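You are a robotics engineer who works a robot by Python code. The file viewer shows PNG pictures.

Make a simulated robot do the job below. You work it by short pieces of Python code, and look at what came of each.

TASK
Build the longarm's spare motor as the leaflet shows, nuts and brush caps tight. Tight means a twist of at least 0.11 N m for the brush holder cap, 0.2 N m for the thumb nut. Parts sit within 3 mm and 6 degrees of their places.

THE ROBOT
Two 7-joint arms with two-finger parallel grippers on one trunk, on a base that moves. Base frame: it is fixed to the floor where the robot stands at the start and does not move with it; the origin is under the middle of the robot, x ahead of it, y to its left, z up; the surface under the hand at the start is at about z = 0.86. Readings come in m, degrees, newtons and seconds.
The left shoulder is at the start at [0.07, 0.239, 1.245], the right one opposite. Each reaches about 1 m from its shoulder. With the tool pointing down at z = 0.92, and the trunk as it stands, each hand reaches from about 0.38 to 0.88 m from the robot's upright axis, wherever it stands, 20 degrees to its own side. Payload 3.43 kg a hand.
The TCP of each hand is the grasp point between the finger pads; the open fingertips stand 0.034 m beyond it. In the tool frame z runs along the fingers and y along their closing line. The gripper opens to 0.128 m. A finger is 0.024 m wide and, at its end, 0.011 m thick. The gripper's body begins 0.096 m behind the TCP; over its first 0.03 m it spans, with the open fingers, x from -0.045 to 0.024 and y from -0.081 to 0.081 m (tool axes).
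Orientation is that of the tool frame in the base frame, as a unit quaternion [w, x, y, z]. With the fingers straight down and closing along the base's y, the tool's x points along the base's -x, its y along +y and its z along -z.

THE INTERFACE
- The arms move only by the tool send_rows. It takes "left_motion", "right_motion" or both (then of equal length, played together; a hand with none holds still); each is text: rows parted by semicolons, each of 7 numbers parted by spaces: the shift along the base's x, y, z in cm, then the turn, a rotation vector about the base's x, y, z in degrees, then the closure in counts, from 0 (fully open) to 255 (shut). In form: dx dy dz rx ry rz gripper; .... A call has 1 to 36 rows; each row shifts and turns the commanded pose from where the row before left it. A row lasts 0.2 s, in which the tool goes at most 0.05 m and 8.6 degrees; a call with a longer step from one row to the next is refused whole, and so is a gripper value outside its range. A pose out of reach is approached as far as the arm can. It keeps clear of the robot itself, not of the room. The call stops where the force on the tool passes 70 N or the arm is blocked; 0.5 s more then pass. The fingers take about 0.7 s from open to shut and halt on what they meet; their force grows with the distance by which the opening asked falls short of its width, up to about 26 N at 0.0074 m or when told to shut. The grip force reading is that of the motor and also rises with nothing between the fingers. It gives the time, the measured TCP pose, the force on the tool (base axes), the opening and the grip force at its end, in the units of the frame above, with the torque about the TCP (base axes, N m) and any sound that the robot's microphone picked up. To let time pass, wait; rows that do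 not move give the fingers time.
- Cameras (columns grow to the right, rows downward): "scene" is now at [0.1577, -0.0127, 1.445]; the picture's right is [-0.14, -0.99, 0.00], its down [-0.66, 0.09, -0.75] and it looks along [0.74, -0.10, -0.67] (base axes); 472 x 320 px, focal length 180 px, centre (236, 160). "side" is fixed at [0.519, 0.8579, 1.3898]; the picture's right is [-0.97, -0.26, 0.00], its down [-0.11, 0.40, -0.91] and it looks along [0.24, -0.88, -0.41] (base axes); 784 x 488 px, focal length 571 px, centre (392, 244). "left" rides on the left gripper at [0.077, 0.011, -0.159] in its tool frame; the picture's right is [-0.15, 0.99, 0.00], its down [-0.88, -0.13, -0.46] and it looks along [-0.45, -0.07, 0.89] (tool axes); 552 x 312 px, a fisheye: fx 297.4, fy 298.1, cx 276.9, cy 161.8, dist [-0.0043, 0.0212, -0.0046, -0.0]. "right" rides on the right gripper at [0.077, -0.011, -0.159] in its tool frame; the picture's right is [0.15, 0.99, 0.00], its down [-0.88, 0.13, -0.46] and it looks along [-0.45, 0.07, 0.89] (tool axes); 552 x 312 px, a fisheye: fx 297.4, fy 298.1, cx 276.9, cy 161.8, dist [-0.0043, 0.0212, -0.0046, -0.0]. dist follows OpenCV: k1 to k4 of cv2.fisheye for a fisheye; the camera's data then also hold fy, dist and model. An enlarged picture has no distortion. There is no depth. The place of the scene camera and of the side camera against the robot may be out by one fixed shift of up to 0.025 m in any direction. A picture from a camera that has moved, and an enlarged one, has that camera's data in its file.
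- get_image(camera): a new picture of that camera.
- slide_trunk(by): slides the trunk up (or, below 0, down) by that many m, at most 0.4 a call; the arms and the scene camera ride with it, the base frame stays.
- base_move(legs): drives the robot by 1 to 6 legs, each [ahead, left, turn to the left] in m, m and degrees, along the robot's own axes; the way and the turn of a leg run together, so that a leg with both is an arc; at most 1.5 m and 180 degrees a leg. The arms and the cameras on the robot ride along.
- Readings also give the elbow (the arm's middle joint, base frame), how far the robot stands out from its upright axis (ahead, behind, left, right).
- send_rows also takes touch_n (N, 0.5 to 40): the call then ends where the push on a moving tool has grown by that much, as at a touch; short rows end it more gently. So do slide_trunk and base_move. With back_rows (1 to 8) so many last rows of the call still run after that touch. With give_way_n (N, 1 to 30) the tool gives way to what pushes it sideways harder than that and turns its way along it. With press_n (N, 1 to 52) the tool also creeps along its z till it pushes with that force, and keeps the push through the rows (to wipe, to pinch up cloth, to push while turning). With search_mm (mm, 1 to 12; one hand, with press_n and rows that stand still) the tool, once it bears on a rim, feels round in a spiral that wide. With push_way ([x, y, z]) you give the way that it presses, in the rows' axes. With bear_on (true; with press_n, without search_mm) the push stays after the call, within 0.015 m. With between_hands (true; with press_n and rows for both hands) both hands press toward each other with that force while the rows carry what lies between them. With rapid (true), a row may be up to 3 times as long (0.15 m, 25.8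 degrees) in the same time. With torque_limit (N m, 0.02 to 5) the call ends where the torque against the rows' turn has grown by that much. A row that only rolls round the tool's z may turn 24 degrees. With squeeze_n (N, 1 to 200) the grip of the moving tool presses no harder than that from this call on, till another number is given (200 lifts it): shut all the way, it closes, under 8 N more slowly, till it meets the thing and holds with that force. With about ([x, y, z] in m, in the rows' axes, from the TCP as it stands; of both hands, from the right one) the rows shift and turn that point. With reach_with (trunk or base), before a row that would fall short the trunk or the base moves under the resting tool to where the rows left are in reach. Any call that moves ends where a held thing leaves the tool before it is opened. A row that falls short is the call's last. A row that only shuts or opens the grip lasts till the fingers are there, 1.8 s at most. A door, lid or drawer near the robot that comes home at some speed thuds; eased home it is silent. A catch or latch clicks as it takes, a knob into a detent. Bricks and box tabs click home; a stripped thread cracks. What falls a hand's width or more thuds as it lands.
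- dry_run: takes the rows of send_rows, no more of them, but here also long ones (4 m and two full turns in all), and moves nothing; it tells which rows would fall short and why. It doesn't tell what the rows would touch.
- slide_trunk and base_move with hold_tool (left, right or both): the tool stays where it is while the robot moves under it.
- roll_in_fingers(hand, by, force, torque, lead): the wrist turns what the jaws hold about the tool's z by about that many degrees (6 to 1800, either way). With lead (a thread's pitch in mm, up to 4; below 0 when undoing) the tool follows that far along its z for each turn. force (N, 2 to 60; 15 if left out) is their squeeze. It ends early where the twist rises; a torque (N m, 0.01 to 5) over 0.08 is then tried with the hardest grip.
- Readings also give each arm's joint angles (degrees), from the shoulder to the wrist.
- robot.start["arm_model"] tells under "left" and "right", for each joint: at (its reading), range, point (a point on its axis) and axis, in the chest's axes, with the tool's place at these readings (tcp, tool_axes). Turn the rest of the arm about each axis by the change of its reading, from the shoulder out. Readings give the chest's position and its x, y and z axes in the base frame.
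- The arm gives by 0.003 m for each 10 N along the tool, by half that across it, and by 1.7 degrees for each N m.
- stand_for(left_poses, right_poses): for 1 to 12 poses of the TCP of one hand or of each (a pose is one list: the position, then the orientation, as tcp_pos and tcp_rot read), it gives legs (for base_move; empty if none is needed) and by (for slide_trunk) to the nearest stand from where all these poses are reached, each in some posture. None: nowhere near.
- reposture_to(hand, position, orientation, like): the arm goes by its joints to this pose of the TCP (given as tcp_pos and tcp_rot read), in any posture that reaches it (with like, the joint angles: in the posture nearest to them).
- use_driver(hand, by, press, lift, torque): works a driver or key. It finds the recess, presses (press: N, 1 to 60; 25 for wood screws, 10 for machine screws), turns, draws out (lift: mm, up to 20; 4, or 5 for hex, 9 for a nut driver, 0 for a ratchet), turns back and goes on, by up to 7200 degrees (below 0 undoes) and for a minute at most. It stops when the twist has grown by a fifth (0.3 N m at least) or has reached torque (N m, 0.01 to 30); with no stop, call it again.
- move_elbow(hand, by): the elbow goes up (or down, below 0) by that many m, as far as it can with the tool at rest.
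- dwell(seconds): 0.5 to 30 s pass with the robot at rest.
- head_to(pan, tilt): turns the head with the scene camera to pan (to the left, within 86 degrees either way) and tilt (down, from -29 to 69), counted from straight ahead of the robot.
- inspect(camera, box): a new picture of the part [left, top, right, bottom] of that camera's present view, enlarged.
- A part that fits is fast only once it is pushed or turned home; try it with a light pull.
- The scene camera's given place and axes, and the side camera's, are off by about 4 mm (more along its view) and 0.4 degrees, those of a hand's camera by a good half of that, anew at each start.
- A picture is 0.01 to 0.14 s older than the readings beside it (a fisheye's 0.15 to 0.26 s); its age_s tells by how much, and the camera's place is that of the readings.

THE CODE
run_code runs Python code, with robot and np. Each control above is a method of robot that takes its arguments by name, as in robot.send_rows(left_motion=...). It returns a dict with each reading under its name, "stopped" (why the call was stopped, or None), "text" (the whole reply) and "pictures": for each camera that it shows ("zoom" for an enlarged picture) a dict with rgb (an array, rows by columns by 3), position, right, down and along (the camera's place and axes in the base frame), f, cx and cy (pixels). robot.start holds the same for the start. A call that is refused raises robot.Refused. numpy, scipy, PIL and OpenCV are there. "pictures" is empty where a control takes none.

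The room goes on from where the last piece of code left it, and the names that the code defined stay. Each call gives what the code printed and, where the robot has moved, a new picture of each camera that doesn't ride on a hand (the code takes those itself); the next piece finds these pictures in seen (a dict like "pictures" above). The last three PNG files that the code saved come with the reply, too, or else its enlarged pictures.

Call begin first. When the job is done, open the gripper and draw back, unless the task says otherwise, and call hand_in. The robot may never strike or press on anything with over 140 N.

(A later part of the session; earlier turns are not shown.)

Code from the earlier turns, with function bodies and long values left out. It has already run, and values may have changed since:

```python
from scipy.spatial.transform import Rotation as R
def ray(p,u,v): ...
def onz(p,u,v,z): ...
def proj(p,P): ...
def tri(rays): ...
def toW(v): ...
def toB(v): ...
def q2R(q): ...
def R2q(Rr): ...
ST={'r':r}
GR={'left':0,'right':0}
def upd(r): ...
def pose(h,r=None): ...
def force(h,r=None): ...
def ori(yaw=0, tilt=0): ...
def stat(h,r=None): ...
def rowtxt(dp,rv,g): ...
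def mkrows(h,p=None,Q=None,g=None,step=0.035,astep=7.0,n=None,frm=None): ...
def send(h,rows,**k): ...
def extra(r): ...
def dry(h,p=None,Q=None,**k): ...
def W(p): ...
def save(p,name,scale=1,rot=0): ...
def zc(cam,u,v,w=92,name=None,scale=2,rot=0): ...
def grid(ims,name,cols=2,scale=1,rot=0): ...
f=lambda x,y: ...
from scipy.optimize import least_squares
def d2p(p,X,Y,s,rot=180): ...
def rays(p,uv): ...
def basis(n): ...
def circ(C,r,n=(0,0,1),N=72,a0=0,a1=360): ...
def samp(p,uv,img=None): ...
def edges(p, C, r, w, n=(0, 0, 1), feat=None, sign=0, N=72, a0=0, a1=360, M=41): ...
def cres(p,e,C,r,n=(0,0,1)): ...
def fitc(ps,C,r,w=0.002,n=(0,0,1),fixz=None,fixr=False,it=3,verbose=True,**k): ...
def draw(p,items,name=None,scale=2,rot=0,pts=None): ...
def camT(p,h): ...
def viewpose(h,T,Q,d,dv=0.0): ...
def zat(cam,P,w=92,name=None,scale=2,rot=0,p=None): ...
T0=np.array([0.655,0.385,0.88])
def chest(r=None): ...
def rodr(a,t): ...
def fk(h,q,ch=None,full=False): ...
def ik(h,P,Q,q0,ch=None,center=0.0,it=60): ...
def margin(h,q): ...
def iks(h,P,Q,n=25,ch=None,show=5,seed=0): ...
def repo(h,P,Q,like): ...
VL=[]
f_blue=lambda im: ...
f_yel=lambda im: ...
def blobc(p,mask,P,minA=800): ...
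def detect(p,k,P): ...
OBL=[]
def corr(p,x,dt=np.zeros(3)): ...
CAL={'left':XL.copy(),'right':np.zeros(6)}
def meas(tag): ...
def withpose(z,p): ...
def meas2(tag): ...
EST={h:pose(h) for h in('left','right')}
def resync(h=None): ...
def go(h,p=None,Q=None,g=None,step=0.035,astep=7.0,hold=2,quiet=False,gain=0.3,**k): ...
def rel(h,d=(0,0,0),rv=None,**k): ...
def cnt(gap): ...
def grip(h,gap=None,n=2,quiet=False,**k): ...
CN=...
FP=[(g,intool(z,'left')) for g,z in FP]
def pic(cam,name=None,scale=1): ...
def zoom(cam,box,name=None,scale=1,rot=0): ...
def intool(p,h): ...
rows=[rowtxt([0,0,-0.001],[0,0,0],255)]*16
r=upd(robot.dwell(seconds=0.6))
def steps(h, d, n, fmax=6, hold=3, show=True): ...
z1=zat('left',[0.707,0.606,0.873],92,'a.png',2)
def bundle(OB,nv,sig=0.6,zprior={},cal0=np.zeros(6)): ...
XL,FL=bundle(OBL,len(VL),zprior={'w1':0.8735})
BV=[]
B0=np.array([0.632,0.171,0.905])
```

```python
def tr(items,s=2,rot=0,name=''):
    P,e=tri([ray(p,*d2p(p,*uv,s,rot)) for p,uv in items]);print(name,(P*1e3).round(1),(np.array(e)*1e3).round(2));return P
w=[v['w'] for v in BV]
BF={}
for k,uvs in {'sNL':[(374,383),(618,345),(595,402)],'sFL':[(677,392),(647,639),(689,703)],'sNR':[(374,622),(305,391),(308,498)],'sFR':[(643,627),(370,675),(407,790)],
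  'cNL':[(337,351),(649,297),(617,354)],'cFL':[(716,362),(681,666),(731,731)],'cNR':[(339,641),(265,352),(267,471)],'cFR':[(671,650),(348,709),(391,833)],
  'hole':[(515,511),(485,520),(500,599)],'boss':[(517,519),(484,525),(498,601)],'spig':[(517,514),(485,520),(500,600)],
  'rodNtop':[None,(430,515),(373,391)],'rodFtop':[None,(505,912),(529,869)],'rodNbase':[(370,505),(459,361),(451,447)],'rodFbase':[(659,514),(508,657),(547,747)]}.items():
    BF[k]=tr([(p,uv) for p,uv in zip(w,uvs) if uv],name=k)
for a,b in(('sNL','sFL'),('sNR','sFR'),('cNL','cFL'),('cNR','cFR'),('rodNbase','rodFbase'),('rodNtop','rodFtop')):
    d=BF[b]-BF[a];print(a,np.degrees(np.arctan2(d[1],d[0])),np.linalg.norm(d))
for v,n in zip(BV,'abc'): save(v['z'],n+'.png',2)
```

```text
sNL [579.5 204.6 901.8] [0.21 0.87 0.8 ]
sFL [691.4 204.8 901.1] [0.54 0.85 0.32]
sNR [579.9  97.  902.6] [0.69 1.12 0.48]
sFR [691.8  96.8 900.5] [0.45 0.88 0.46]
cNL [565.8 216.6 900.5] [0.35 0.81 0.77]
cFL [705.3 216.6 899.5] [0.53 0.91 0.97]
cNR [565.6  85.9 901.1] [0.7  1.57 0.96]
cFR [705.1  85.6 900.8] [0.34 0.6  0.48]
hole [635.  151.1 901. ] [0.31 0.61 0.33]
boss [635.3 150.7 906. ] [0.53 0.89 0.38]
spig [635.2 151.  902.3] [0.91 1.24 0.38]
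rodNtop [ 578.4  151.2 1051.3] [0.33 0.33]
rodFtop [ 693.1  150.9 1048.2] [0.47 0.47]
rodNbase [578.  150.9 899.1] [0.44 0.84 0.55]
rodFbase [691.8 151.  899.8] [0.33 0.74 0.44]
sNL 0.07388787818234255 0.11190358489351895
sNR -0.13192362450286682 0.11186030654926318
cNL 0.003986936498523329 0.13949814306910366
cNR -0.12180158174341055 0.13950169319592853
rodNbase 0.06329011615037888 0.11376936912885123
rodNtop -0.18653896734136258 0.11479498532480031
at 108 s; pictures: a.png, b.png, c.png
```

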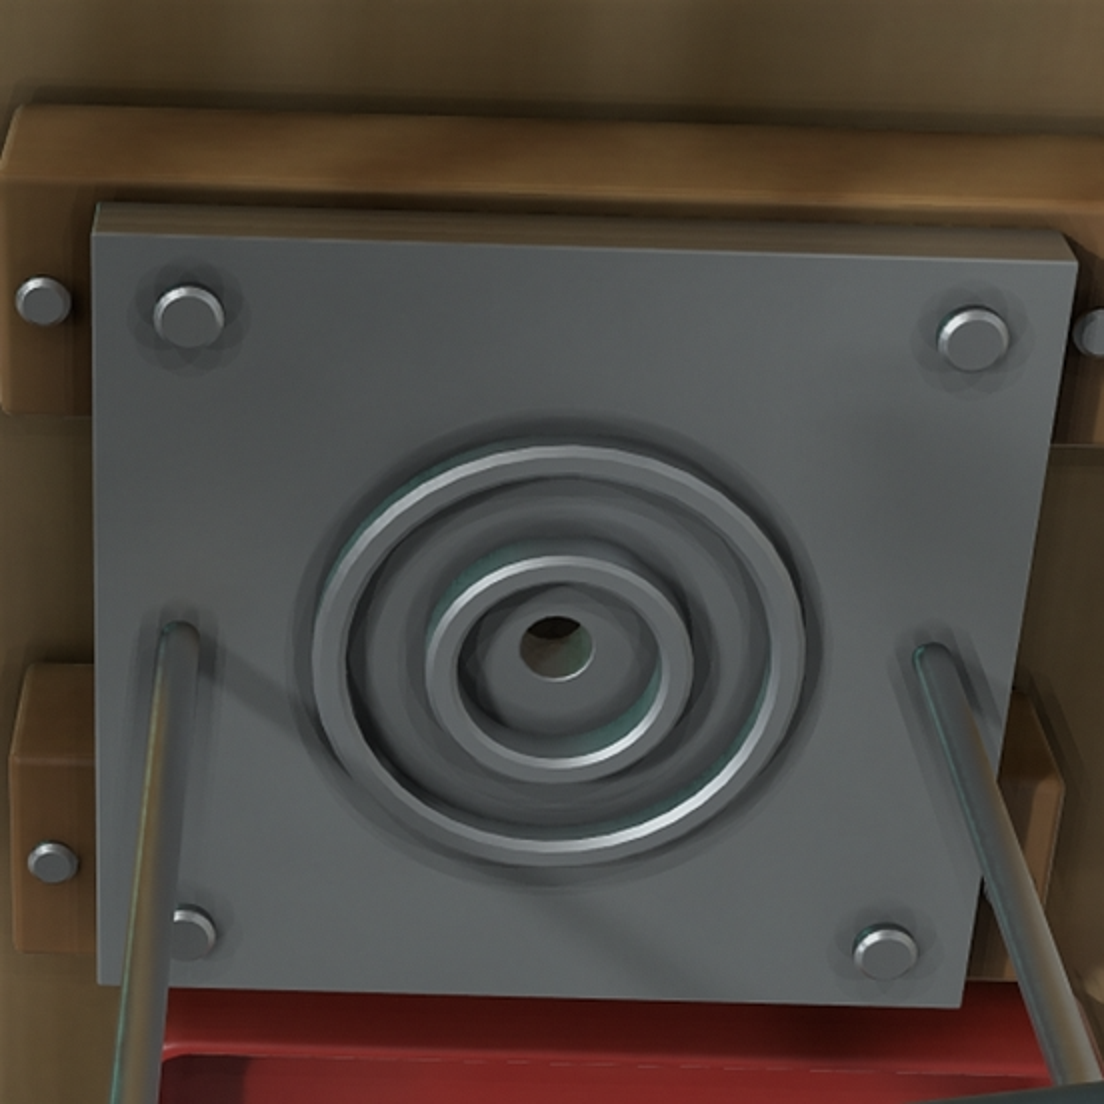

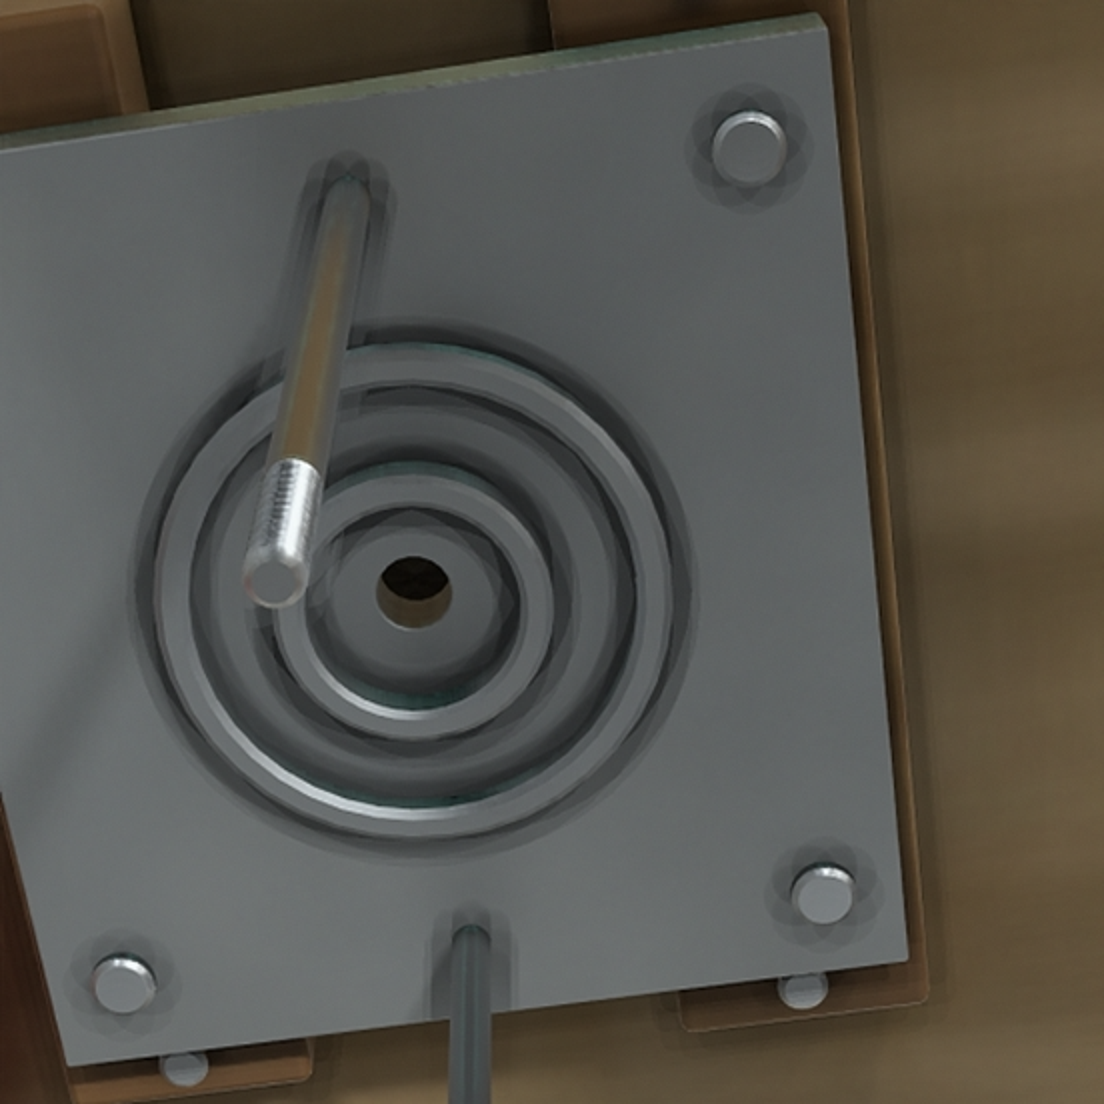

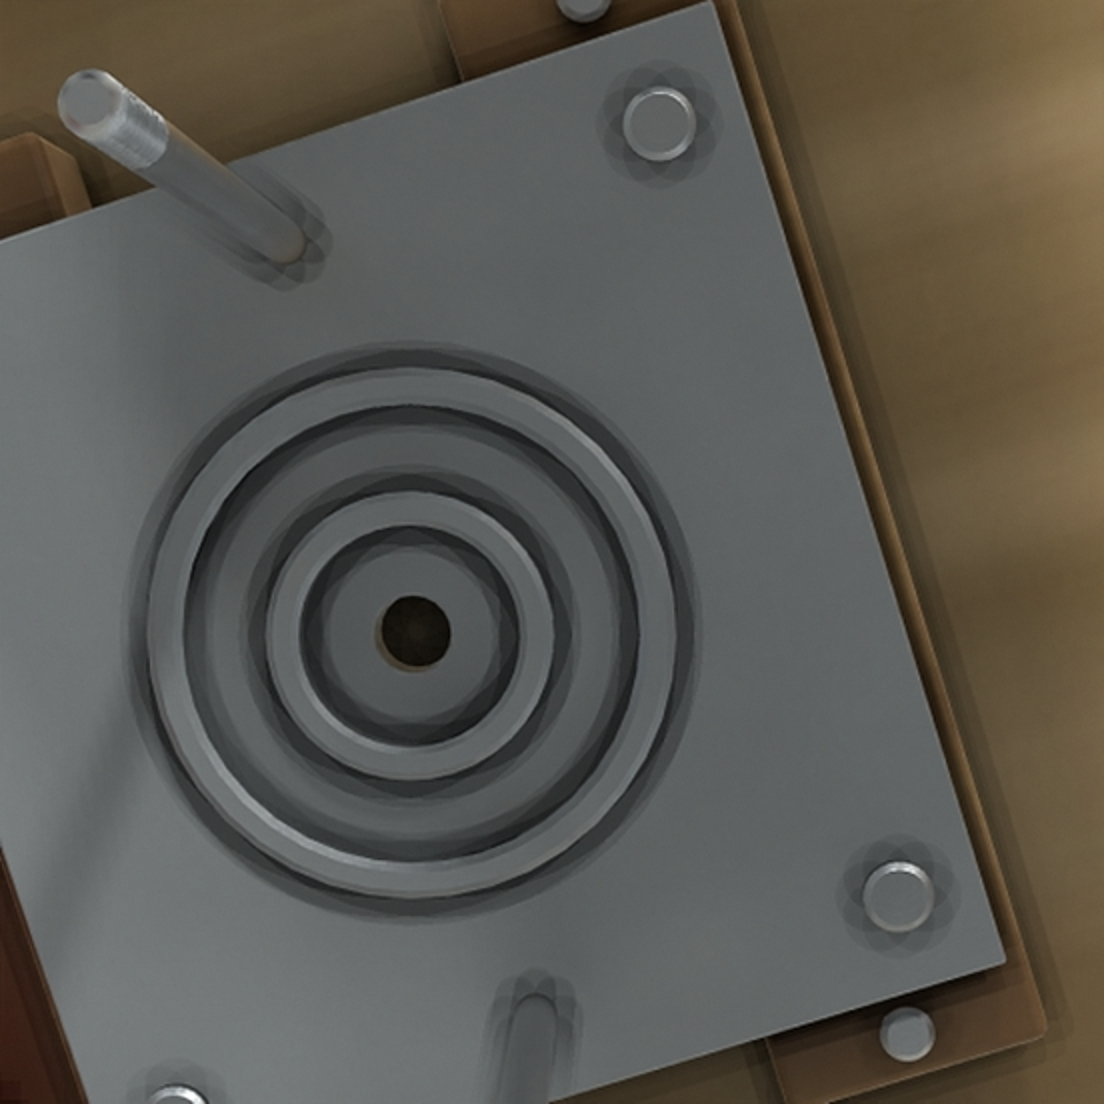

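```python
CAL['left']=np.array([0,-1.7,1.9,0.03,0,-0.165])
MC=np.array([0.6353,0.151,0.900])
go('left',[0.62,0.35,1.16],ori(0),quiet=True)
go('left',[0.55,0.70,1.16],ori(0),quiet=True)
resync('right')
go('right',[0.60,0.25,1.16],ori(20),quiet=True)
VR=[]
CAL['right']=np.zeros(6)
for yaw,tilt,d in [(0,0,0.335),(0,-25,0.33),(70,0,0.36),(130,-10,0.335),(60,-20,0.42),(-50,0,0.335),(20,0,0.26)]:
    Q=ori(yaw,tilt);P=viewpose('right',T0+[0.02,0,0],Q,d,-0.08)
    r=robot.dry_run(right_motion='; '.join(mkrows('right',P,Q,n=12)));print(yaw,tilt,P,r['text'][:150])
    if 'every row' not in r['text']: continue
    r=go('right',P,Q,quiet=True)
    if r['stopped']: break
    p=pic('right');v={'p':p,'pose':pose('right'),'q':r['right_joint angles']}
    for k in('b1','b2','w1'): v[k]=zat('right',FL[k][0],92,p=p)
    VR.append(v)
grid([draw(v[k],[FL[k][0]],scale=0.5) for k in('b1','b2','w1') for v in VR],'a.png',cols=len(VR))
```

```text
right p=[0.601  0.248  1.1621] z=[-0.006 -0.    -1.   ] y=[-0.342  0.94   0.002] F=[ 0.   0.2 -0.2] T=[ 0.02 -0.02  0.  ] gap=0.128 gf=0.1 stop=None
     err [ 1.  -2.   2.1] [-0.01  0.36  0.  ]
0 0 [0.6256 0.3795 1.0312] every row is in reach
0 -25 [0.6939 0.3797 1.0329] right hand would fall short: row 12 (row 12: joint 2 at its end (1 is at the shoulder); short by 0.006 m and 2.0 degrees; no clear posture reaches the
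70 0 [0.6614 0.3274 1.0543] every row is in reach
130 -10 [0.6936 0.3714 1.0375] right hand would fall short: row 1, 2, 3, 4, 5, 6, 7, 8, 9, 10, 11, 12 (row 1: joint 7 at its end (1 is at the shoulder); short by 0.003 m and 3.0 deg
60 -20 [0.6848 0.3817 1.1238] right hand would fall short: row 6, 7, 9, 10, 11, 12 (row 6: joint 7 at its end (1 is at the shoulder); short by 0.004 m and 1.0 degrees; no clear pos
-50 0 [0.639  0.4192 1.0312] every row is in reach
20 0 [0.6557 0.3764 0.9619] every row is in reach
at 129 s; pictures: scene, side, a.png
```

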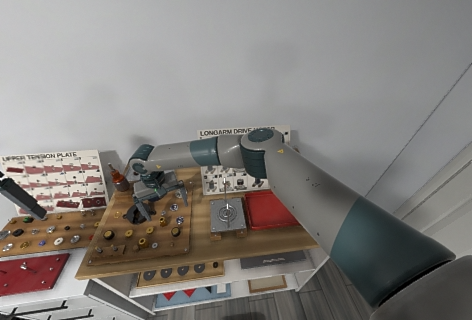

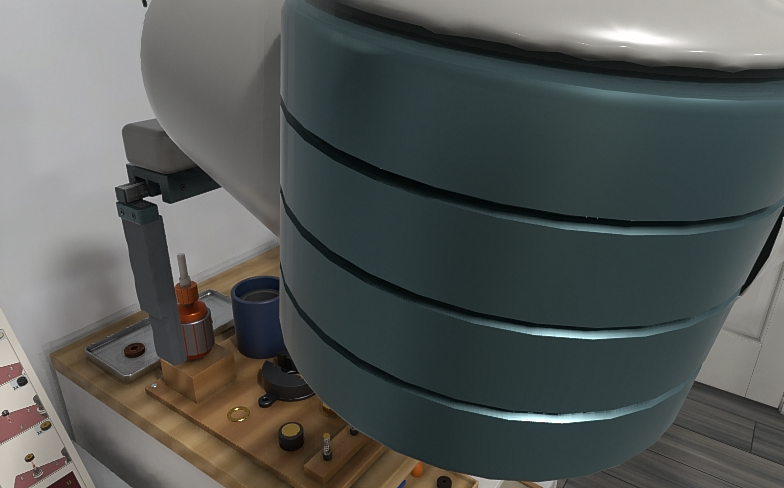

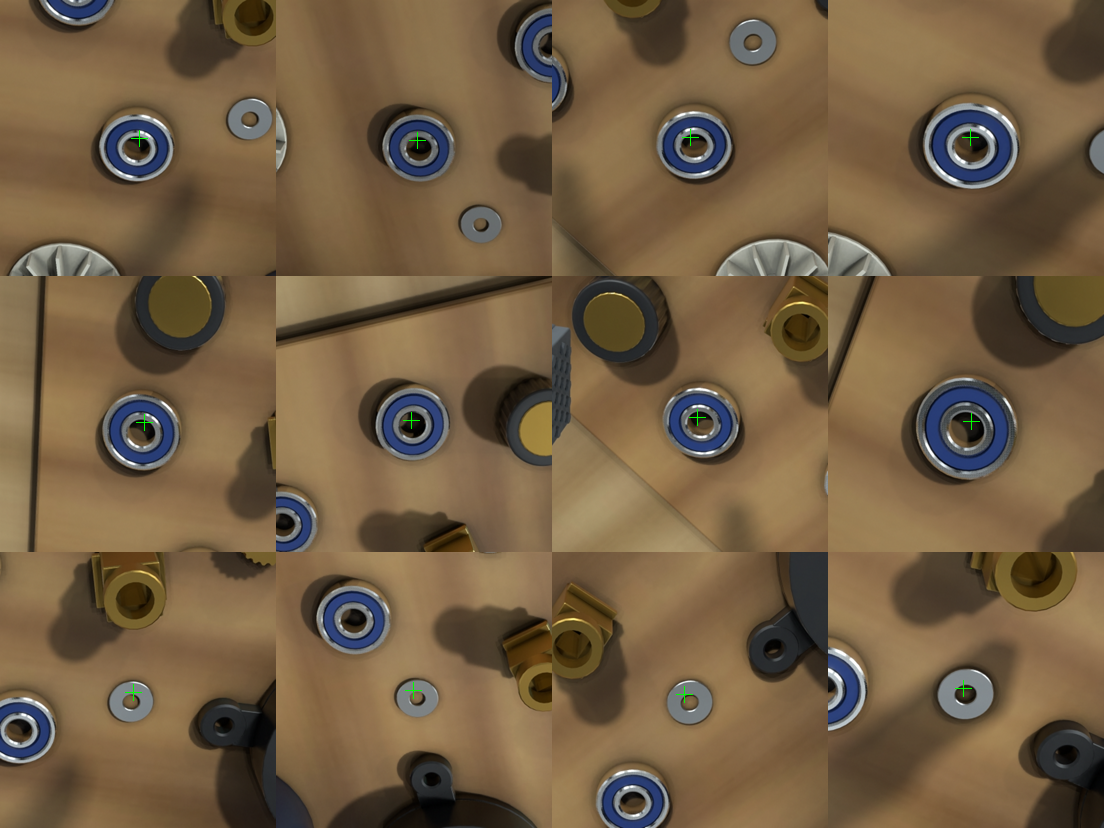

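```python
print(ST['r']['right_joint angles'],toW(ST['r']['right_elbow']))
go('right',[0.62,0.37,1.16],ori(0),quiet=True)
go('right',[0.60,-0.10,1.16],ori(0),quiet=True)
OBR=[]
for i,v in enumerate(VR):
    for k in('b1','b2','w1'):
        print(i,k,end=' ');C,r,es=detect(v[k],k,FL[k][0]);OBR.append((i,k,v[k],es[0],C,r))
XR,FR=bundle(OBR,len(VR),zprior={k:FL[k][0] for k in FL})
CAL['right']=XR
CN['right']=(CN['right'][0],R.from_matrix(np.mean([v['pose'][1].as_matrix().T@np.c_[v['p']['right'],v['p']['down'],v['p']['along']] for v in VR],0)).as_matrix())
print(CN['right'],[v['pose'][1].as_matrix().T@(v['p']['position']-v['pose'][0]) for v in VR])
r=grip('right',0.03,n=4)
pt=intool(pic('right'),'right');u,v=proj(pt,[0,0,0.03])
z=intool(zoom('right',[u-46,v-46,u+46,v+46]),'right');g=r['right_finger_gap']
draw(z,[np.array([sx*0.012,sy*g/2,0.034]) for sx in(-1,1) for sy in(-1,1)],'a.png',scale=2);
```

```text
[81.2, -9.5, -101.4, 67.2, -94.5, 77.6, -121.9] [0.5528 0.0618 1.2751]
0 b1 circle [0.7103 0.3717 0.8799] dia 24.97 mad 0.056 n 76
0 b2 circle [0.6476 0.3416 0.8799] dia 25.03 mad 0.078 n 76
0 w1 circle [0.694  0.4149 0.8733] dia 18.05 mad 0.045 n 76
1 b1 circle [0.7058 0.3758 0.8799] dia 25.1 mad 0.067 n 76
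1 b2 circle [0.6435 0.3443 0.8799] dia 24.92 mad 0.04 n 76
1 w1 circle [0.6887 0.4192 0.8733] dia 18.18 mad 0.033 n 76
2 b1 circle [0.7094 0.3712 0.8799] dia 25.07 mad 0.061 n 76
2 b2 circle [0.6464 0.3414 0.8799] dia 25.04 mad 0.068 n 76
2 w1 circle [0.6933 0.4146 0.8733] dia 18.0 mad 0.088 n 76
3 b1 circle [0.7083 0.3739 0.8799] dia 25.05 mad 0.059 n 76
3 b2 circle [0.6464 0.342  0.8799] dia 24.81 mad 0.039 n 74
3 w1 circle [0.6908 0.4168 0.8733] dia 18.16 mad 0.046 n 76
mount [ 2.5023 -3.8915  0.8441 -0.195  -0.5339  0.1071] sd [0.8117 0.7907 1.1592 0.1295 0.1372 0.1673] rms 0.9534580134196116
b1 [0.7058 0.3723 0.8805] 24.85108514987344
b2 [0.6441 0.3419 0.8786] 24.937331612269254
w1 [0.6894 0.4152 0.874 ] 17.953339017137694
(array([ 0.0767, -0.0113, -0.1594]), array([[ 0.1465, -0.8805, -0.4509],
       [ 0.9892,  0.1303,  0.067 ],
       [-0.0002, -0.4558,  0.8901]])) [array([ 0.075 , -0.0127, -0.1587]), array([ 0.0759, -0.0119, -0.1594]), array([ 0.0764, -0.0109, -0.1587]), array([ 0.0781, -0.0123, -0.1593])]
  >> right joints allow a turn about the tool's z of: [290.0, -50.0]
right p=[ 0.5996 -0.1006  1.1607] z=[ 0.  0. -1.] y=[0.001 1.    0.   ] F=[ 0.   0.  -0.1] T=[-0.01 -0.    0.01] gap=0.0303 gf=0.1 stop=None
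at 136 s; pictures: scene, side, a.png
```

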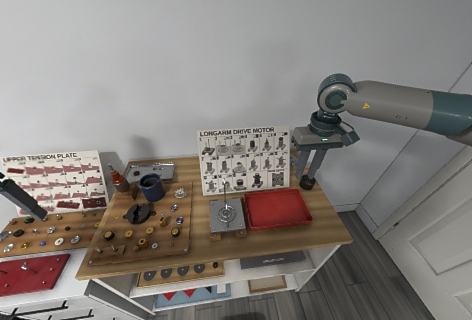

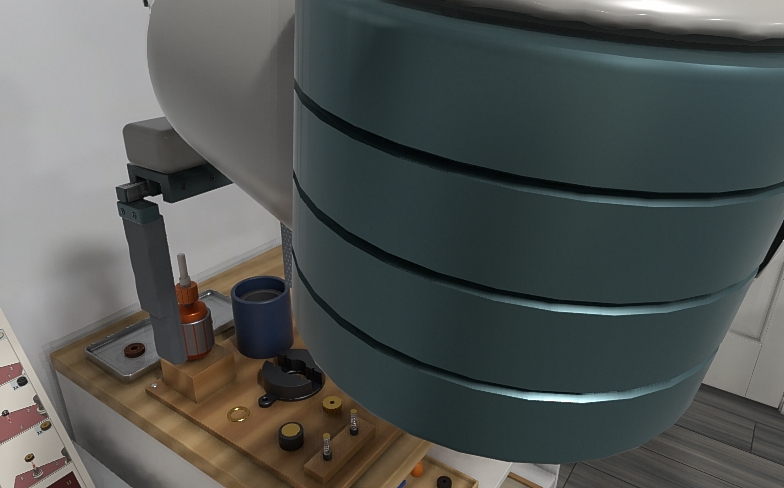

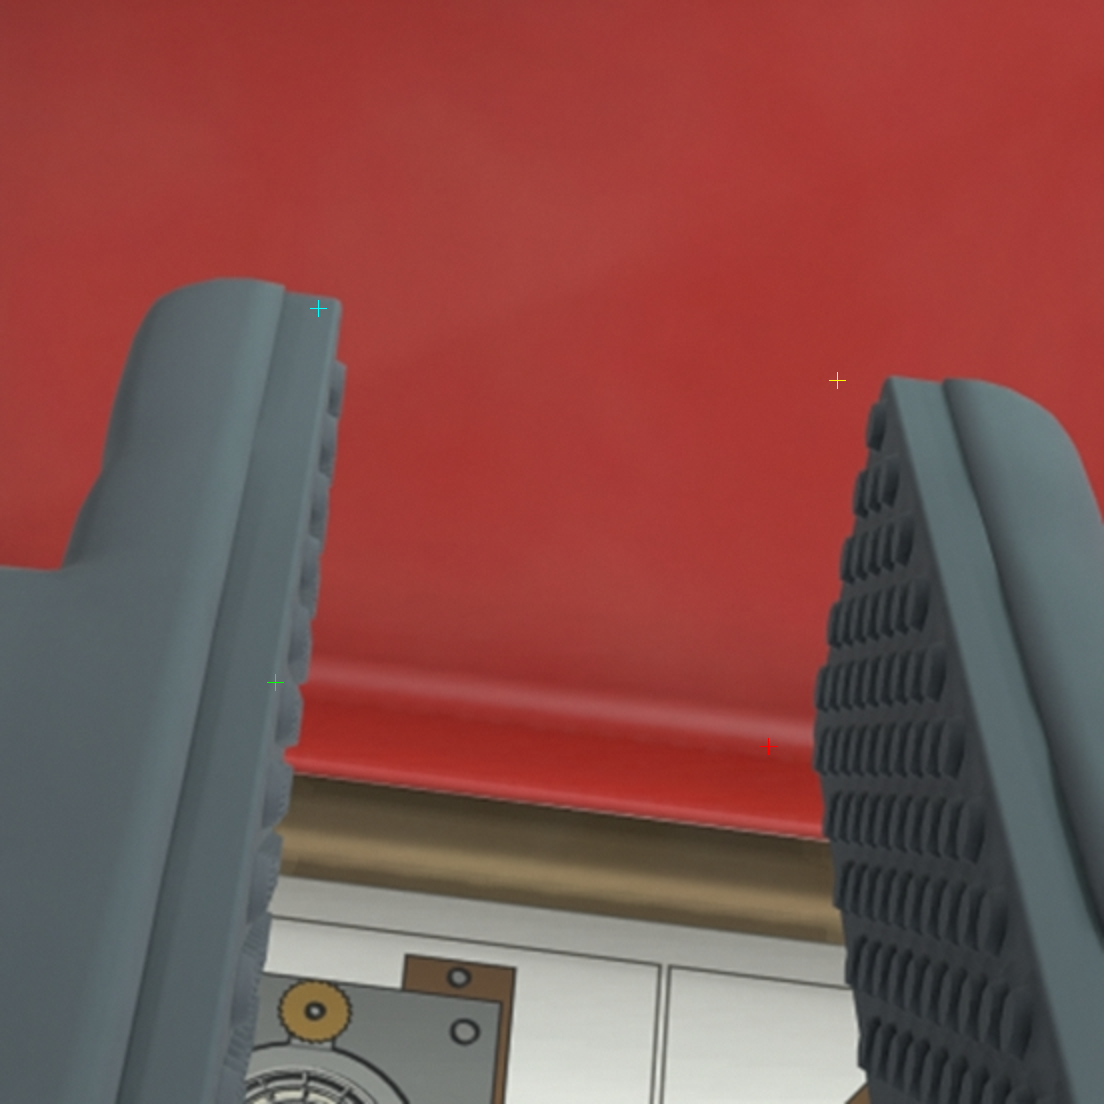

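```python
def rawtool(p,h):
    q=dict(p);q['position']=CN[h][0].copy();q['right'],q['down'],q['along']=CN[h][1].T;return q
FING={'left':[(rawtool(FP[0][1],'left'),FP[0][0],(165,382),(873,281)),(rawtool(FP[1][1],'left'),FP[1][0],(331,359),(698,305))],
      'right':[(rawtool(z,'right'),g,(341,299),(890,376))]}
def pb(h,OB,nv,prior,psig,free=False):
    ks=sorted({o[1] for o in OB})
    obs=[(i,k,p,proj(p,C),r/((C-p['position'])@p['along'])) for i,k,p,e,C,r in OB]
    def fn(x):
        res=[];n=len(ks);w=x[6+4*n+4:].reshape(-1,6);off=x[6+4*n:9+4*n];wd=x[9+4*n]
        for i,k,p,uv,sz in obs:
            y=x[6+4*ks.index(k):][:4]*1e-3;C=FL[k][0]+y[:3]+off*1e-3*free
            q=corr(p,x[:6]+np.r_[0,0,0,w[i,3:]],w[i,:3]*1e-3)
            res+=list((proj(q,C)-uv)/0.5);res.append(((FL[k][1]+y[3])/((C-q['position'])@q['along'])/sz-1)/0.005)
        for p,g,a,b in FING[h]:
            q=corr(p,x[:6]);e=proj(q,np.array([[0.012,s*(g/2+wd*1e-3),0.034] for s in(-1,1)]))*2-np.array([a,b])
            res+=list(e.mean(0)/np.array([4,8])); res+=list((e[1]-e[0])/10)
        res+=list(w[:,:3].ravel()/0.6)+list(w[:,3:].ravel()/0.05)+list(x[:3]/2.5)+list(x[3:6]/0.25)+list(off/2)+[(wd-0.7)/0.5]
        for k,P in prior.items():
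            c=FL[k][0]+x[6+4*ks.index(k):][:3]*1e-3
            res+=list(np.atleast_1d((c[2]-P) if np.isscalar(P) else c-P)/psig)
        return np.array(res)
    s=least_squares(fn,np.zeros(6+4*len(ks)+4+6*nv));n=len(ks)
    print(h,'mount',s.x[:6].round(2),'off',s.x[6+4*n:10+4*n].round(2),'chi2',2*s.cost,len(s.fun)-len(s.x));print(s.x[6:6+4*n].reshape(-1,4).round(2));print(s.x[10+4*n:].reshape(-1,6).round(2))
    return s.x
xl=pb('left',OBL,len(VL),{'w1':0.8735},0.0004)
xr=pb('right',OBR,len(VR),{k:FL[k][0] for k in FL},0.0005,False)
xr2=pb('right',OBR,len(VR),{k:FL[k][0] for k in FL},0.0005,True)
```

```text
left mount [-0.24 -1.55 -1.03 -0.02  0.03 -0.08] off [-0.   -0.    0.    0.88] chi2 36.3820781756028 69
[[ 0.39 -0.19 -0.08  0.08]
 [-0.12 -0.36 -0.13  0.07]
 [ 0.32  0.18 -0.14  0.07]]
[[-0.25  0.03  0.38  0.    0.01 -0.01]
 [-0.42  0.66  0.36  0.02  0.02  0.01]
 [-0.03 -1.07 -0.16 -0.04 -0.01 -0.01]
 [ 0.12 -0.09 -0.17  0.    0.   -0.01]
 [ 0.41  0.48  0.06  0.02 -0.01 -0.01]
 [ 0.42 -0.14  0.   -0.02 -0.01  0.01]
 [ 0.46  0.36 -0.34 -0.01 -0.01 -0.01]
 [-0.7  -0.23  0.52  0.02  0.02  0.03]]
right mount [-0.35 -4.08  0.35 -0.28 -0.19 -0.17] off [ 0.    0.   -0.    0.87] chi2 252.95191288433836 37
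[[ 0.39 -0.06  0.74  0.1 ]
 [ 0.88 -0.98 -1.32  0.12]
 [-0.12 -0.19  0.79  0.04]]
[[-1.4   1.39  0.73  0.05  0.11 -0.13]
 [-0.2  -0.32 -0.87  0.03  0.    0.  ]
 [ 0.24 -0.41 -0.76 -0.01  0.02 -0.17]
 [-0.3   1.11  0.6  -0.07 -0.08  0.29]]
right mount [ 0.03 -3.88 -0.57 -0.34 -0.34 -0.17] off [ 1.08 -1.19  0.91  0.92] chi2 241.3649269576315 37
[[ 0.04  0.29  0.73  0.12]
 [ 0.44 -0.59 -1.34  0.13]
 [-0.42  0.23  0.67  0.05]]
[[-1.06  1.11  0.83  0.04  0.1  -0.13]
 [-0.09 -0.97 -0.92  0.06 -0.01  0.  ]
 [ 0.93 -0.62 -0.63 -0.04  0.03 -0.16]
 [ 0.13  0.59  0.64 -0.07 -0.09  0.29]]
at 136 s; pictures: none, as the robot has not moved
```

```python
CAL['left']=xl[:6].copy();CAL['right']=np.zeros(6)
def settle(t=0.5): return upd(robot.dwell(seconds=t))
grip('right',0.128,quiet=True)
f_gray=lambda im:im.mean(-1)
VR2=[]
SC={'sNL':[-56,54],'sFL':[56,54],'sNR':[-56,-54],'sFR':[56,-54]}
SC={k:MC+np.array([v[0],v[1],2])*1e-3 for k,v in SC.items()}
for P,Q in [([0.60,0.02,1.12],ori(55,0)),([0.585,0.151,1.12],ori(0,0)),([0.65,0.151,1.12],ori(0,-20)),([0.62,0.24,1.12],ori(-70,-5)),([0.60,-0.02,1.02],ori(50,15))]:
    r=robot.dry_run(right_motion='; '.join(mkrows('right',P,Q,n=12)));print(r['text'][:150])
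    if P[2]<1.1: go('right',[0.60,-0.02,1.13],Q,quiet=True)
    go('right',P,Q,quiet=True);p0=pic('right');settle(1.0)
    p=pic('right');print((p['position']-p0['position'])*1e3,np.degrees(np.cross(p['right'],p0['right'])), np.abs(p['rgb'].astype(float)-p0['rgb']).mean())
    v={'p':p,'pose':pose('right'),'z':zat('right',MC,150,p=p)};VR2.append(v)
grid([draw(v['z'],list(SC.values())+[MC],scale=1.2) for v in VR2],'a.png',cols=3)
```

```text
every row is in reach
[ 0.0853  0.3503 -0.1   ] [-0.0004 -0.0012  0.07  ] 4.614956877864486
every row is in reach
[0.1195 0.2563 0.    ] [-0.0203 -0.0031 -0.0823] 4.14474753808993
every row is in reach
[-1.6832  0.2387 -1.    ] [0.098  0.0131 0.0228] 6.752508361204013
every row is in reach
[-0.0428  0.4101  0.    ] [ 0.0168 -0.0286 -0.0906] 2.978144741731698
every row is in reach
[ 0.1282 -0.0598  0.1   ] [-0.0003  0.0006  0.0138] 2.6342399046203395
at 157 s; pictures: scene, side, a.png
```

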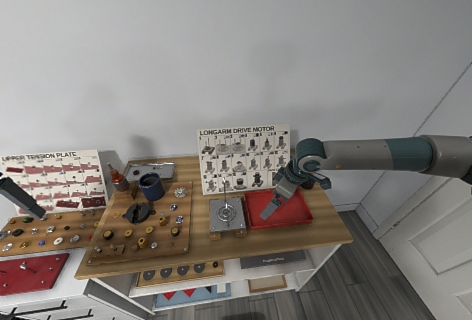

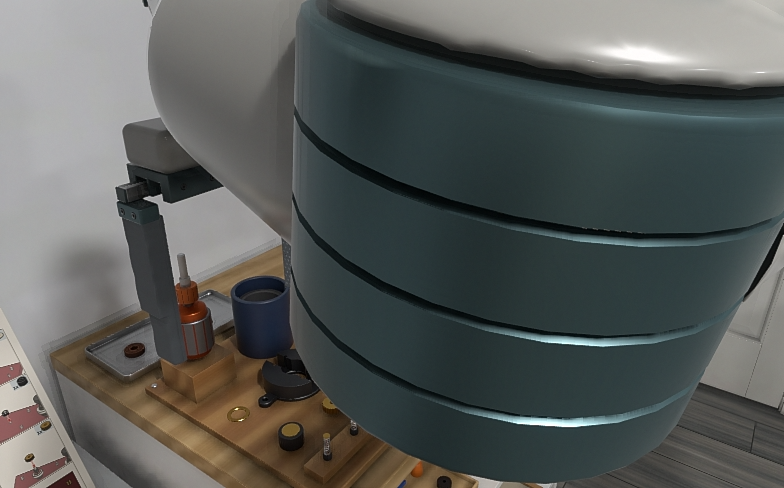

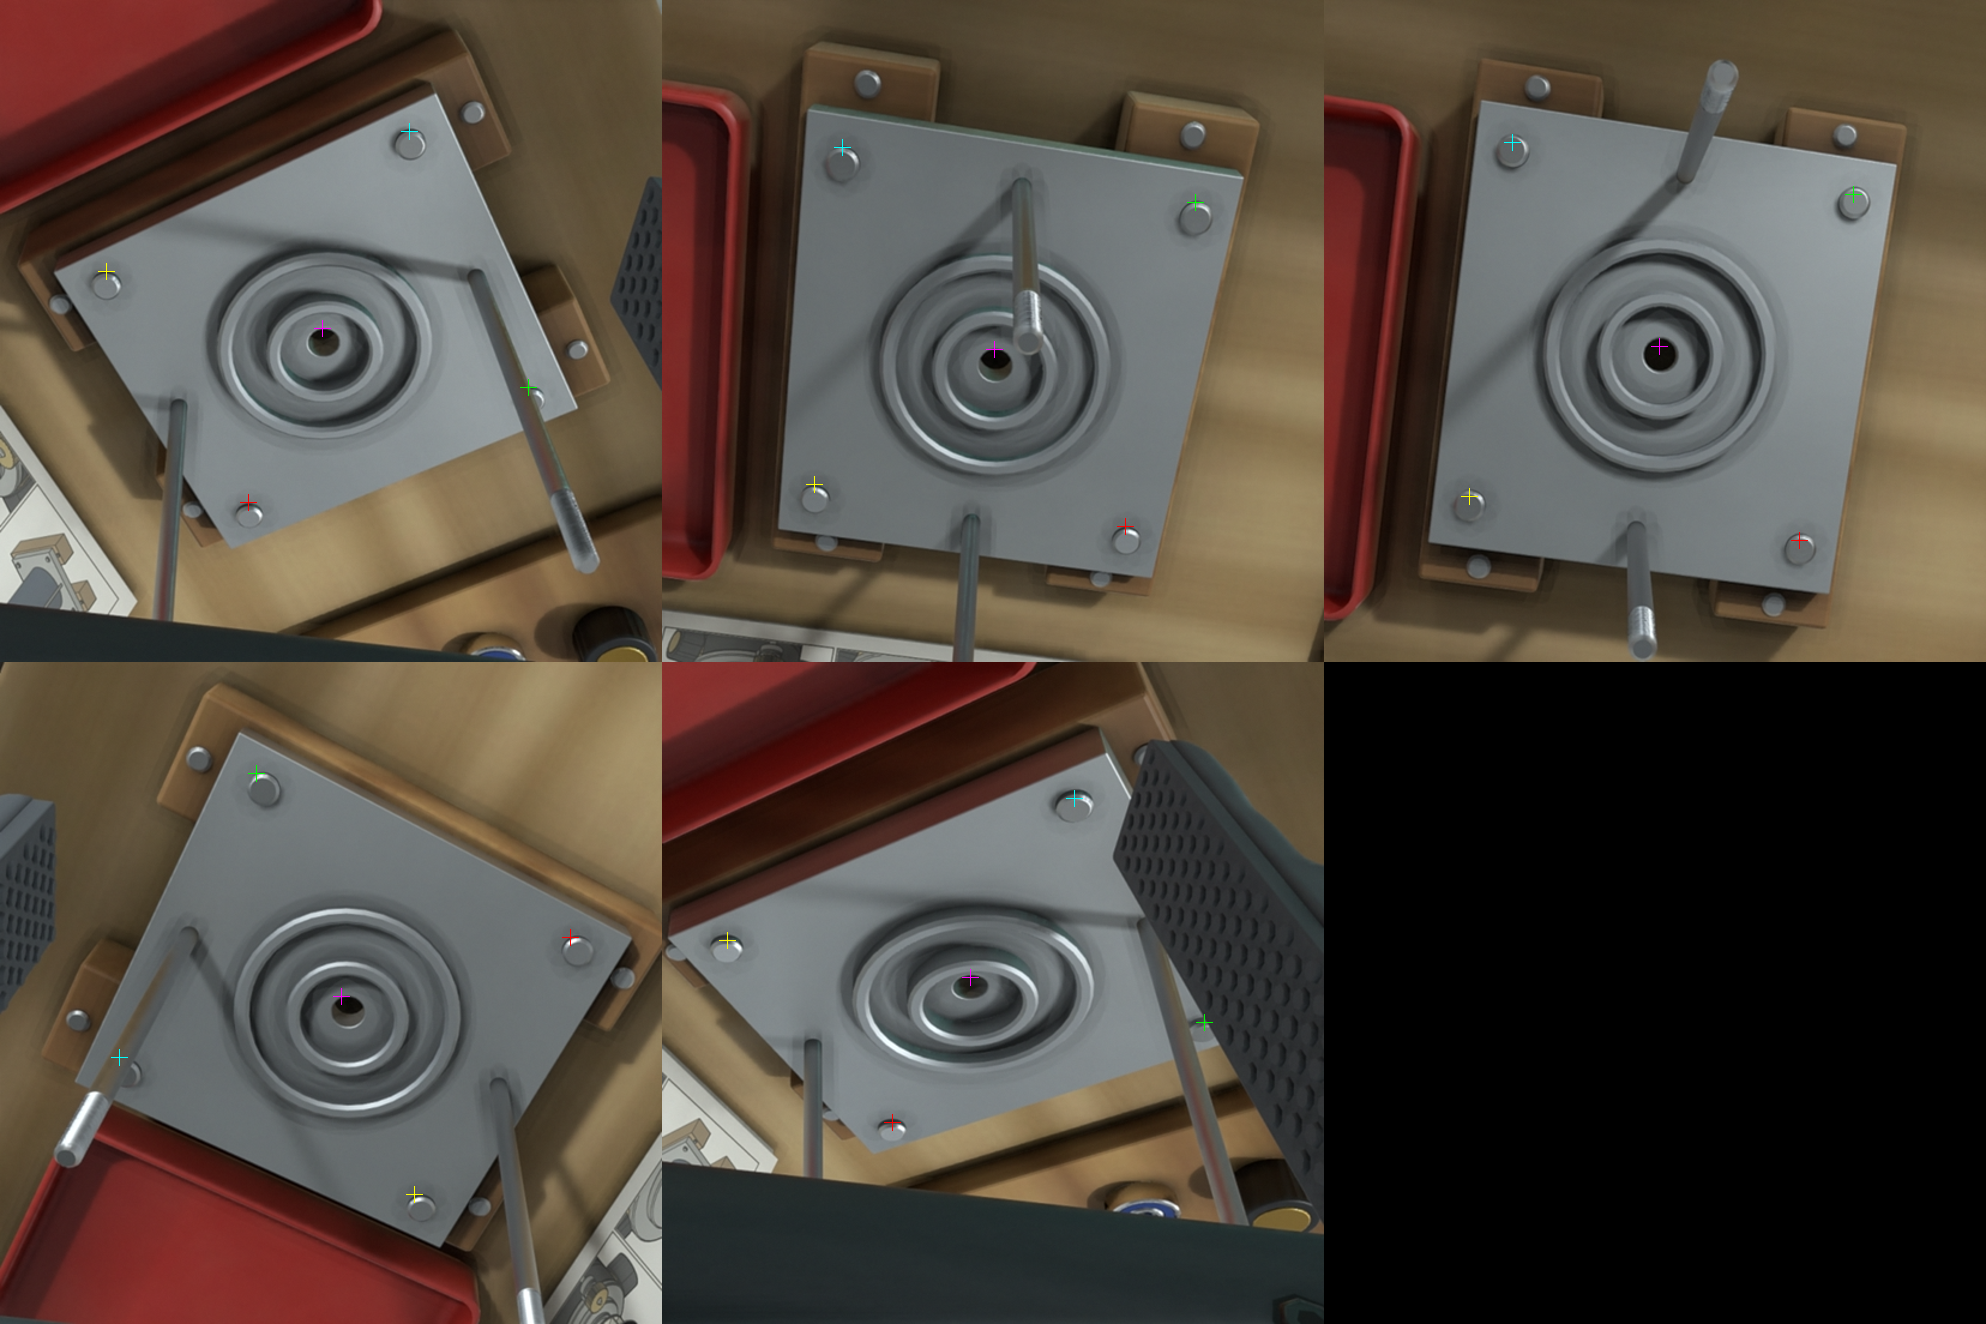

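```python
pts=[{'sNR':(410,144),'sFR':(107,286),'sFL':(250,515),'hole':(323,343)},
{'sNR':(843,164),'sNL':(1195,218),'sFR':(815,499),'sFL':(1126,541),'hole':(995,366)},
{'sNR':(1513,151),'sNL':(1854,203),'sFR':(1469,506),'sFL':(1800,549),'hole':(1660,355)},
{'sNL':(264,790),'sFL':(578,950),'sFR':(421,1208),'hole':(347,1012)},
{'sNR':(1074,807),'sFR':(726,949),'sFL':(892,1131),'hole':(970,987)}]
loc={'sNL':[-56,54,2],'sFL':[56,54,2],'sNR':[-56,-54,2],'sFR':[56,-54,2],'hole':[0,0,0]}
def fn(x):
    res=[];w=x[11:].reshape(-1,6)
    for i,(v,pt) in enumerate(zip(VR2,pts)):
        q=corr(v['z'],x[:6]+np.r_[0,0,0,w[i,3:]],w[i,:3]*1e-3)
        for k,uv in pt.items():
            P=MC+x[6:9]*1e-3+R.from_euler('z',x[9],degrees=True).apply(np.array(loc[k])*1e-3)
            res+=list((proj(q,P)*1.2-(np.array(uv)-[662*(i%3),662*(i//3)]))/1.0)
    for p,g,a,b in FING['right']:
        q=corr(p,x[:6]);e=proj(q,np.array([[0.012,s*(g/2+x[10]*1e-3),0.034] for s in(-1,1)]))*2-np.array([a,b])
        res+=list(e.mean(0)/np.array([4,8])); res+=list((e[1]-e[0])/10)
    res+=list(w[:,:3].ravel()/0.6)+list(w[:,3:].ravel()/0.05)+list(x[:3]/2.5)+list(x[3:6]/0.25)+list(x[6:9]/0.7)+[(x[10]-0.88)/0.2]
    return np.array(res)
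s=least_squares(fn,np.zeros(11+30));print(s.x[:6].round(2),s.x[6:11].round(2),2*s.cost,len(s.fun)-len(s.x));print(s.x[11:].reshape(-1,6).round(2))
CAL['right']=s.x[:6].copy()
```

```text
[-1.81 -1.86  0.29  0.23  0.09  0.04] [ 0.79 -0.59  0.29  0.1   0.91] 29.91810550881425 47
[[-0.18 -0.64 -0.31  0.04 -0.01  0.  ]
 [-0.63  0.09 -0.05  0.03  0.01 -0.  ]
 [ 0.94  0.37 -0.08 -0.05  0.01 -0.  ]
 [-0.56 -0.01 -0.12  0.01 -0.02  0.01]
 [-0.15  0.62  0.34 -0.02  0.02 -0.01]]
at 157 s; pictures: none, as the robot has not moved
```

```python
MC=np.array([0.6356,0.1508,0.900])
def Mtool(p,h):
    # tool rotation that goes with a (corrected) picture
    A=np.c_[p['right'],p['down'],p['along']]
    return A@(CN[h][1]@R.from_rotvec(np.radians(CAL[h][3:6])).as_matrix()).T
def ctool(h): return CN[h][0]+CN[h][1]@CAL[h][:3]*1e-3
def tie(p,h):
    q=dict(p);q['M']=Mtool(p,h);q['tcp_pic']=p['position']-q['M']@ctool(h);q['position']=EST[h][0]+q['M']@ctool(h);q['tcp']=EST[h][0].copy();return q
def look(h,P,w=92,name=None,scale=2,wait=0.5):
    if wait: settle(wait)
    z=tie(zat(h,P,w,p=tie(pic(h),h)),h)
    if name: save(z,name,scale)
    return z
def fuse(h,z=None,g=0.4):
    m=pose(h)[0] if z is None else (pose(h)[0]+z['tcp_pic'])/2
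    EST[h]=(EST[h][0]+g*(m-EST[h][0]),EST[h][1])
def tips(h,z,gap=None):
    gap=ST['r'][h+'_finger_gap'] if gap is None else gap
    return [z['tcp']+np.array([[x,s*gap/2,0.034] for x in np.linspace(-0.012,0.012,13)])@z['M'].T for s in(-1,1)]
go('right',[0.58,-0.10,1.14],ori(30),quiet=True)
C,r_,_=fitc(z1,[0.707,0.606,0.8735],0.0145,0.002)
go('left',[C[0],C[1],1.12],ori(30),g=cnt(0.038),quiet=True)
go('left',[C[0],C[1],0.95],ori(30),quiet=True)
go('left',[C[0],C[1],0.920],ori(30))
z=look('left',C)
C,r_,es=fitc(z,C,r_,0.0015)
draw(z,[circ(C,r_)]+tips('left',z),'a.png',2);print((C-z['tcp'])*1e3,(z['tcp_pic']-z['tcp'])*1e3)
```

```text
circle [0.7053 0.6049 0.8735] dia 25.84 mad 0.113 n 54
  >> left joints allow a turn about the tool's z of: [230.0, -110.0]
left p=[0.7053 0.6064 0.9203] z=[ 0.001 -0.002 -1.   ] y=[-0.5    0.866 -0.002] F=[ 0.4 -0.2 -0.5] T=[ 0.02 -0.   -0.02] gap=0.0382 gf=0.1 stop=None
     err [0.1 1.5 0.3] [-0.1  -0.05 -0.02]
circle [0.7039 0.6049 0.8735] dia 23.99 mad 0.148 n 51
[ -1.3555  -0.4805 -46.59  ] [-1.0585 -0.5754 -1.5774]
at 163 s; pictures: scene, side, a.png
```

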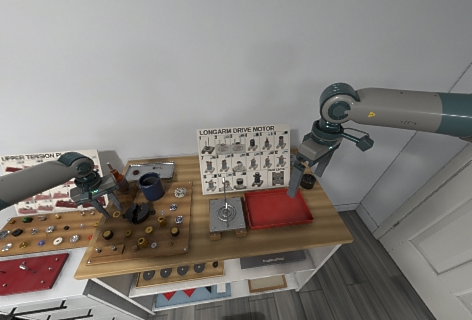

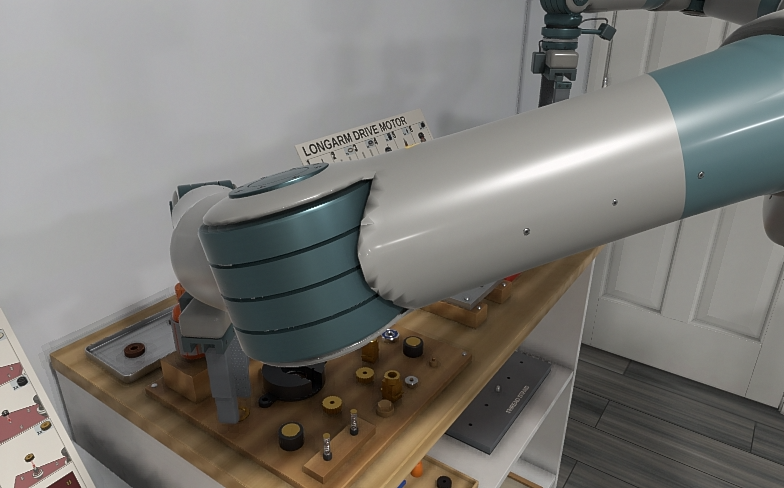

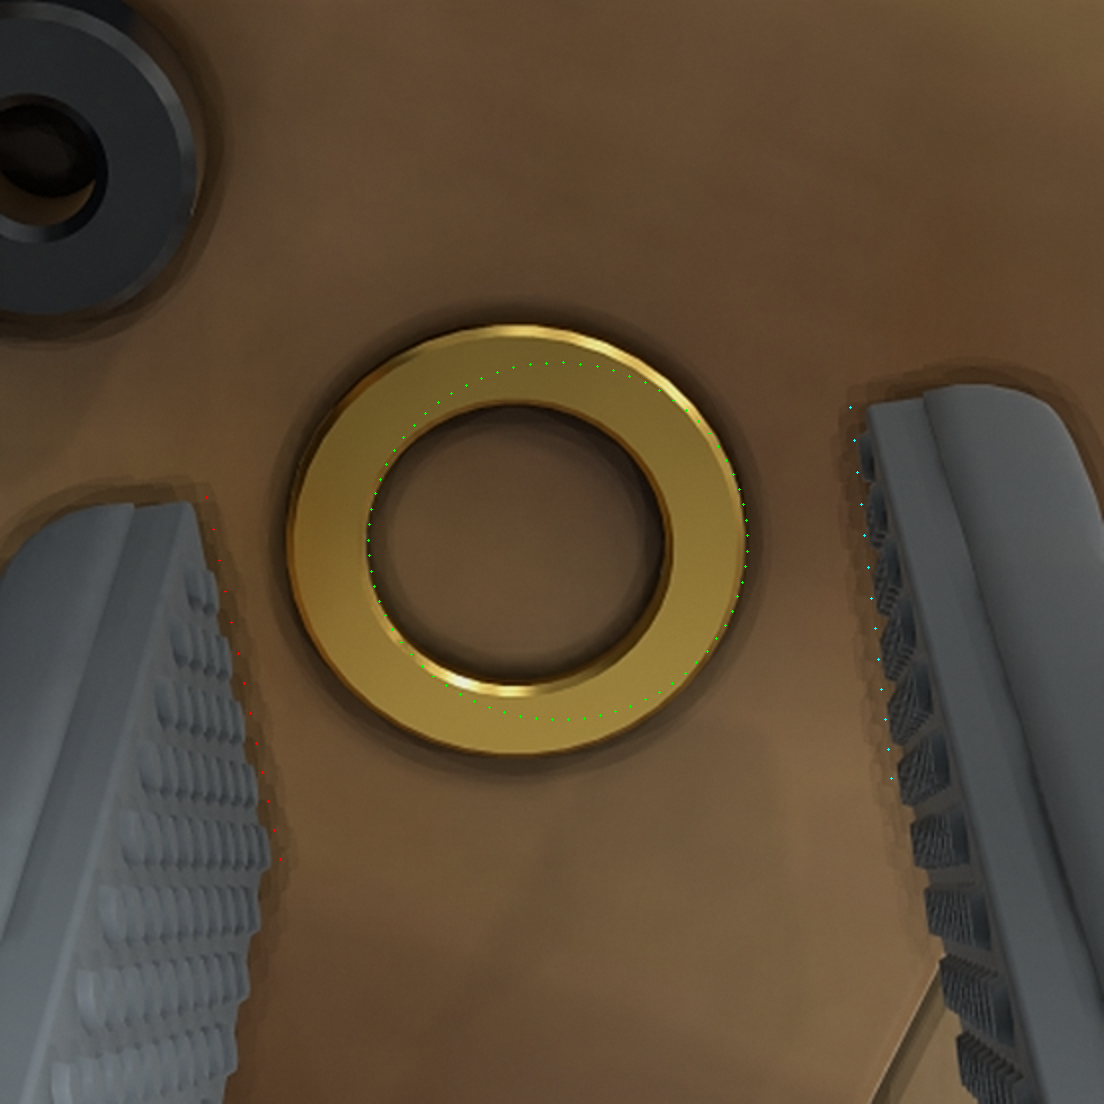

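```python
def cpts(p,pts,C0,n=(0,0,1),s=2,rot=0,r=None):
    # circle through hand-picked edge points, in the plane through C0 (a z value or a point)
    C0=np.array([0,0,C0]) if np.isscalar(C0) else np.asarray(C0,float);a,b,n=basis(n)
    e=np.array([d2p(p,*q,s,rot) for q in pts]);d=rays(p,e);P=p['position']+d*(((C0-p['position'])@n)/(d@n))[:,None]
    m=P.mean(0);X=np.c_[(P-m)@a,(P-m)@b]
    c=np.linalg.lstsq(np.c_[2*X,np.ones(len(X))],(X**2).sum(1),rcond=None)[0];rr=np.sqrt(c[2]+c[:2]@c[:2]);c=c[:2]
    if r: c=least_squares(lambda y:np.linalg.norm(X*1e3-y,axis=1)-r*1e3,c*1e3).x*1e-3;rr=r
    C=m+c[0]*a+c[1]*b;print('pts circle',(C*1e3).round(2),'dia',round(rr*2e3,2),'res',((np.linalg.norm(X-c,axis=1)-rr)*1e3).round(2))
    return C,rr
C,r_=cpts(z,[(287,540),(747,540),(517,323),(517,757)],0.8732)
C,r_,es=fitc(z,C,r_,0.0006)
print((C-z['tcp'])*1e3)
def touch(h,d,f=3,step=1.0,quiet=False,**k):
    d=np.array(d,float);n=int(np.ceil(np.linalg.norm(d)/step));assert n<=36
    r=send(h,[rowtxt(d/n*1e-3,[0,0,0],GR[h])]*n,touch_n=f,**k)
    if r['stopped']:
        u=d/np.linalg.norm(d);e=pose(h)[0]-EST[h][0];EST[h]=(EST[h][0]+u*(e@u),EST[h][1])
    else: EST[h]=(EST[h][0]+d*1e-3,EST[h][1])
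    if not quiet:
        print('  touch:', (r['stopped'] or 'none')[:60],' '.join(l for l in r['text'].split('\n') if 'sound' in l or 'heard' in l));stat(h)
    return r
go('left',[C[0],C[1],0.911],ori(30),gain=0,quiet=True)
touch('left',[0,0,-9],2.5,0.7)
steps('left',[0,0,-0.4],3,1.5)
z=look('left',C)
C,r_,es=fitc(z,C,r_,0.0012)
draw(z,[circ(C,r_)]+tips('left',z),'a.png',2);print((C-z['tcp'])*1e3,(z['tcp_pic']-z['tcp'])*1e3)
```

```text
pts circle [705.05 602.54 873.2 ] dia 29.18 res [-0.01 -0.01  0.01  0.01]
circle [0.705  0.6025 0.8732] dia 28.79 mad 0.048 n 76
[ -0.2886  -2.8489 -46.89  ]
  touch: stopped in row 12 (left hand): the force on the tool changed 
left p=[0.7043 0.602  0.906 ] z=[ 0.001 -0.002 -1.   ] y=[-0.5    0.866 -0.002] F=[0.4 0.7 0.6] T=[0.03 0.   0.  ] gap=0.0382 gf=0.1 stop=stopped in row 12 (left hand): the force on the tool changed by as much as was asked; the commanded pose now lies on the row's line, as far along as the tool got
0 cmd [705.  602.5 905.6] meas [704.1 601.9 906. ] F [1.4 0.2 1.6] T [ 0.04 -0.02 -0.03]  
circle [0.7047 0.6035 0.8732] dia 28.68 mad 0.047 n 76
[ -0.327    0.9439 -32.4   ] [-1.0145 -1.1479 -0.3411]
at 168 s; pictures: scene, side, a.png
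```

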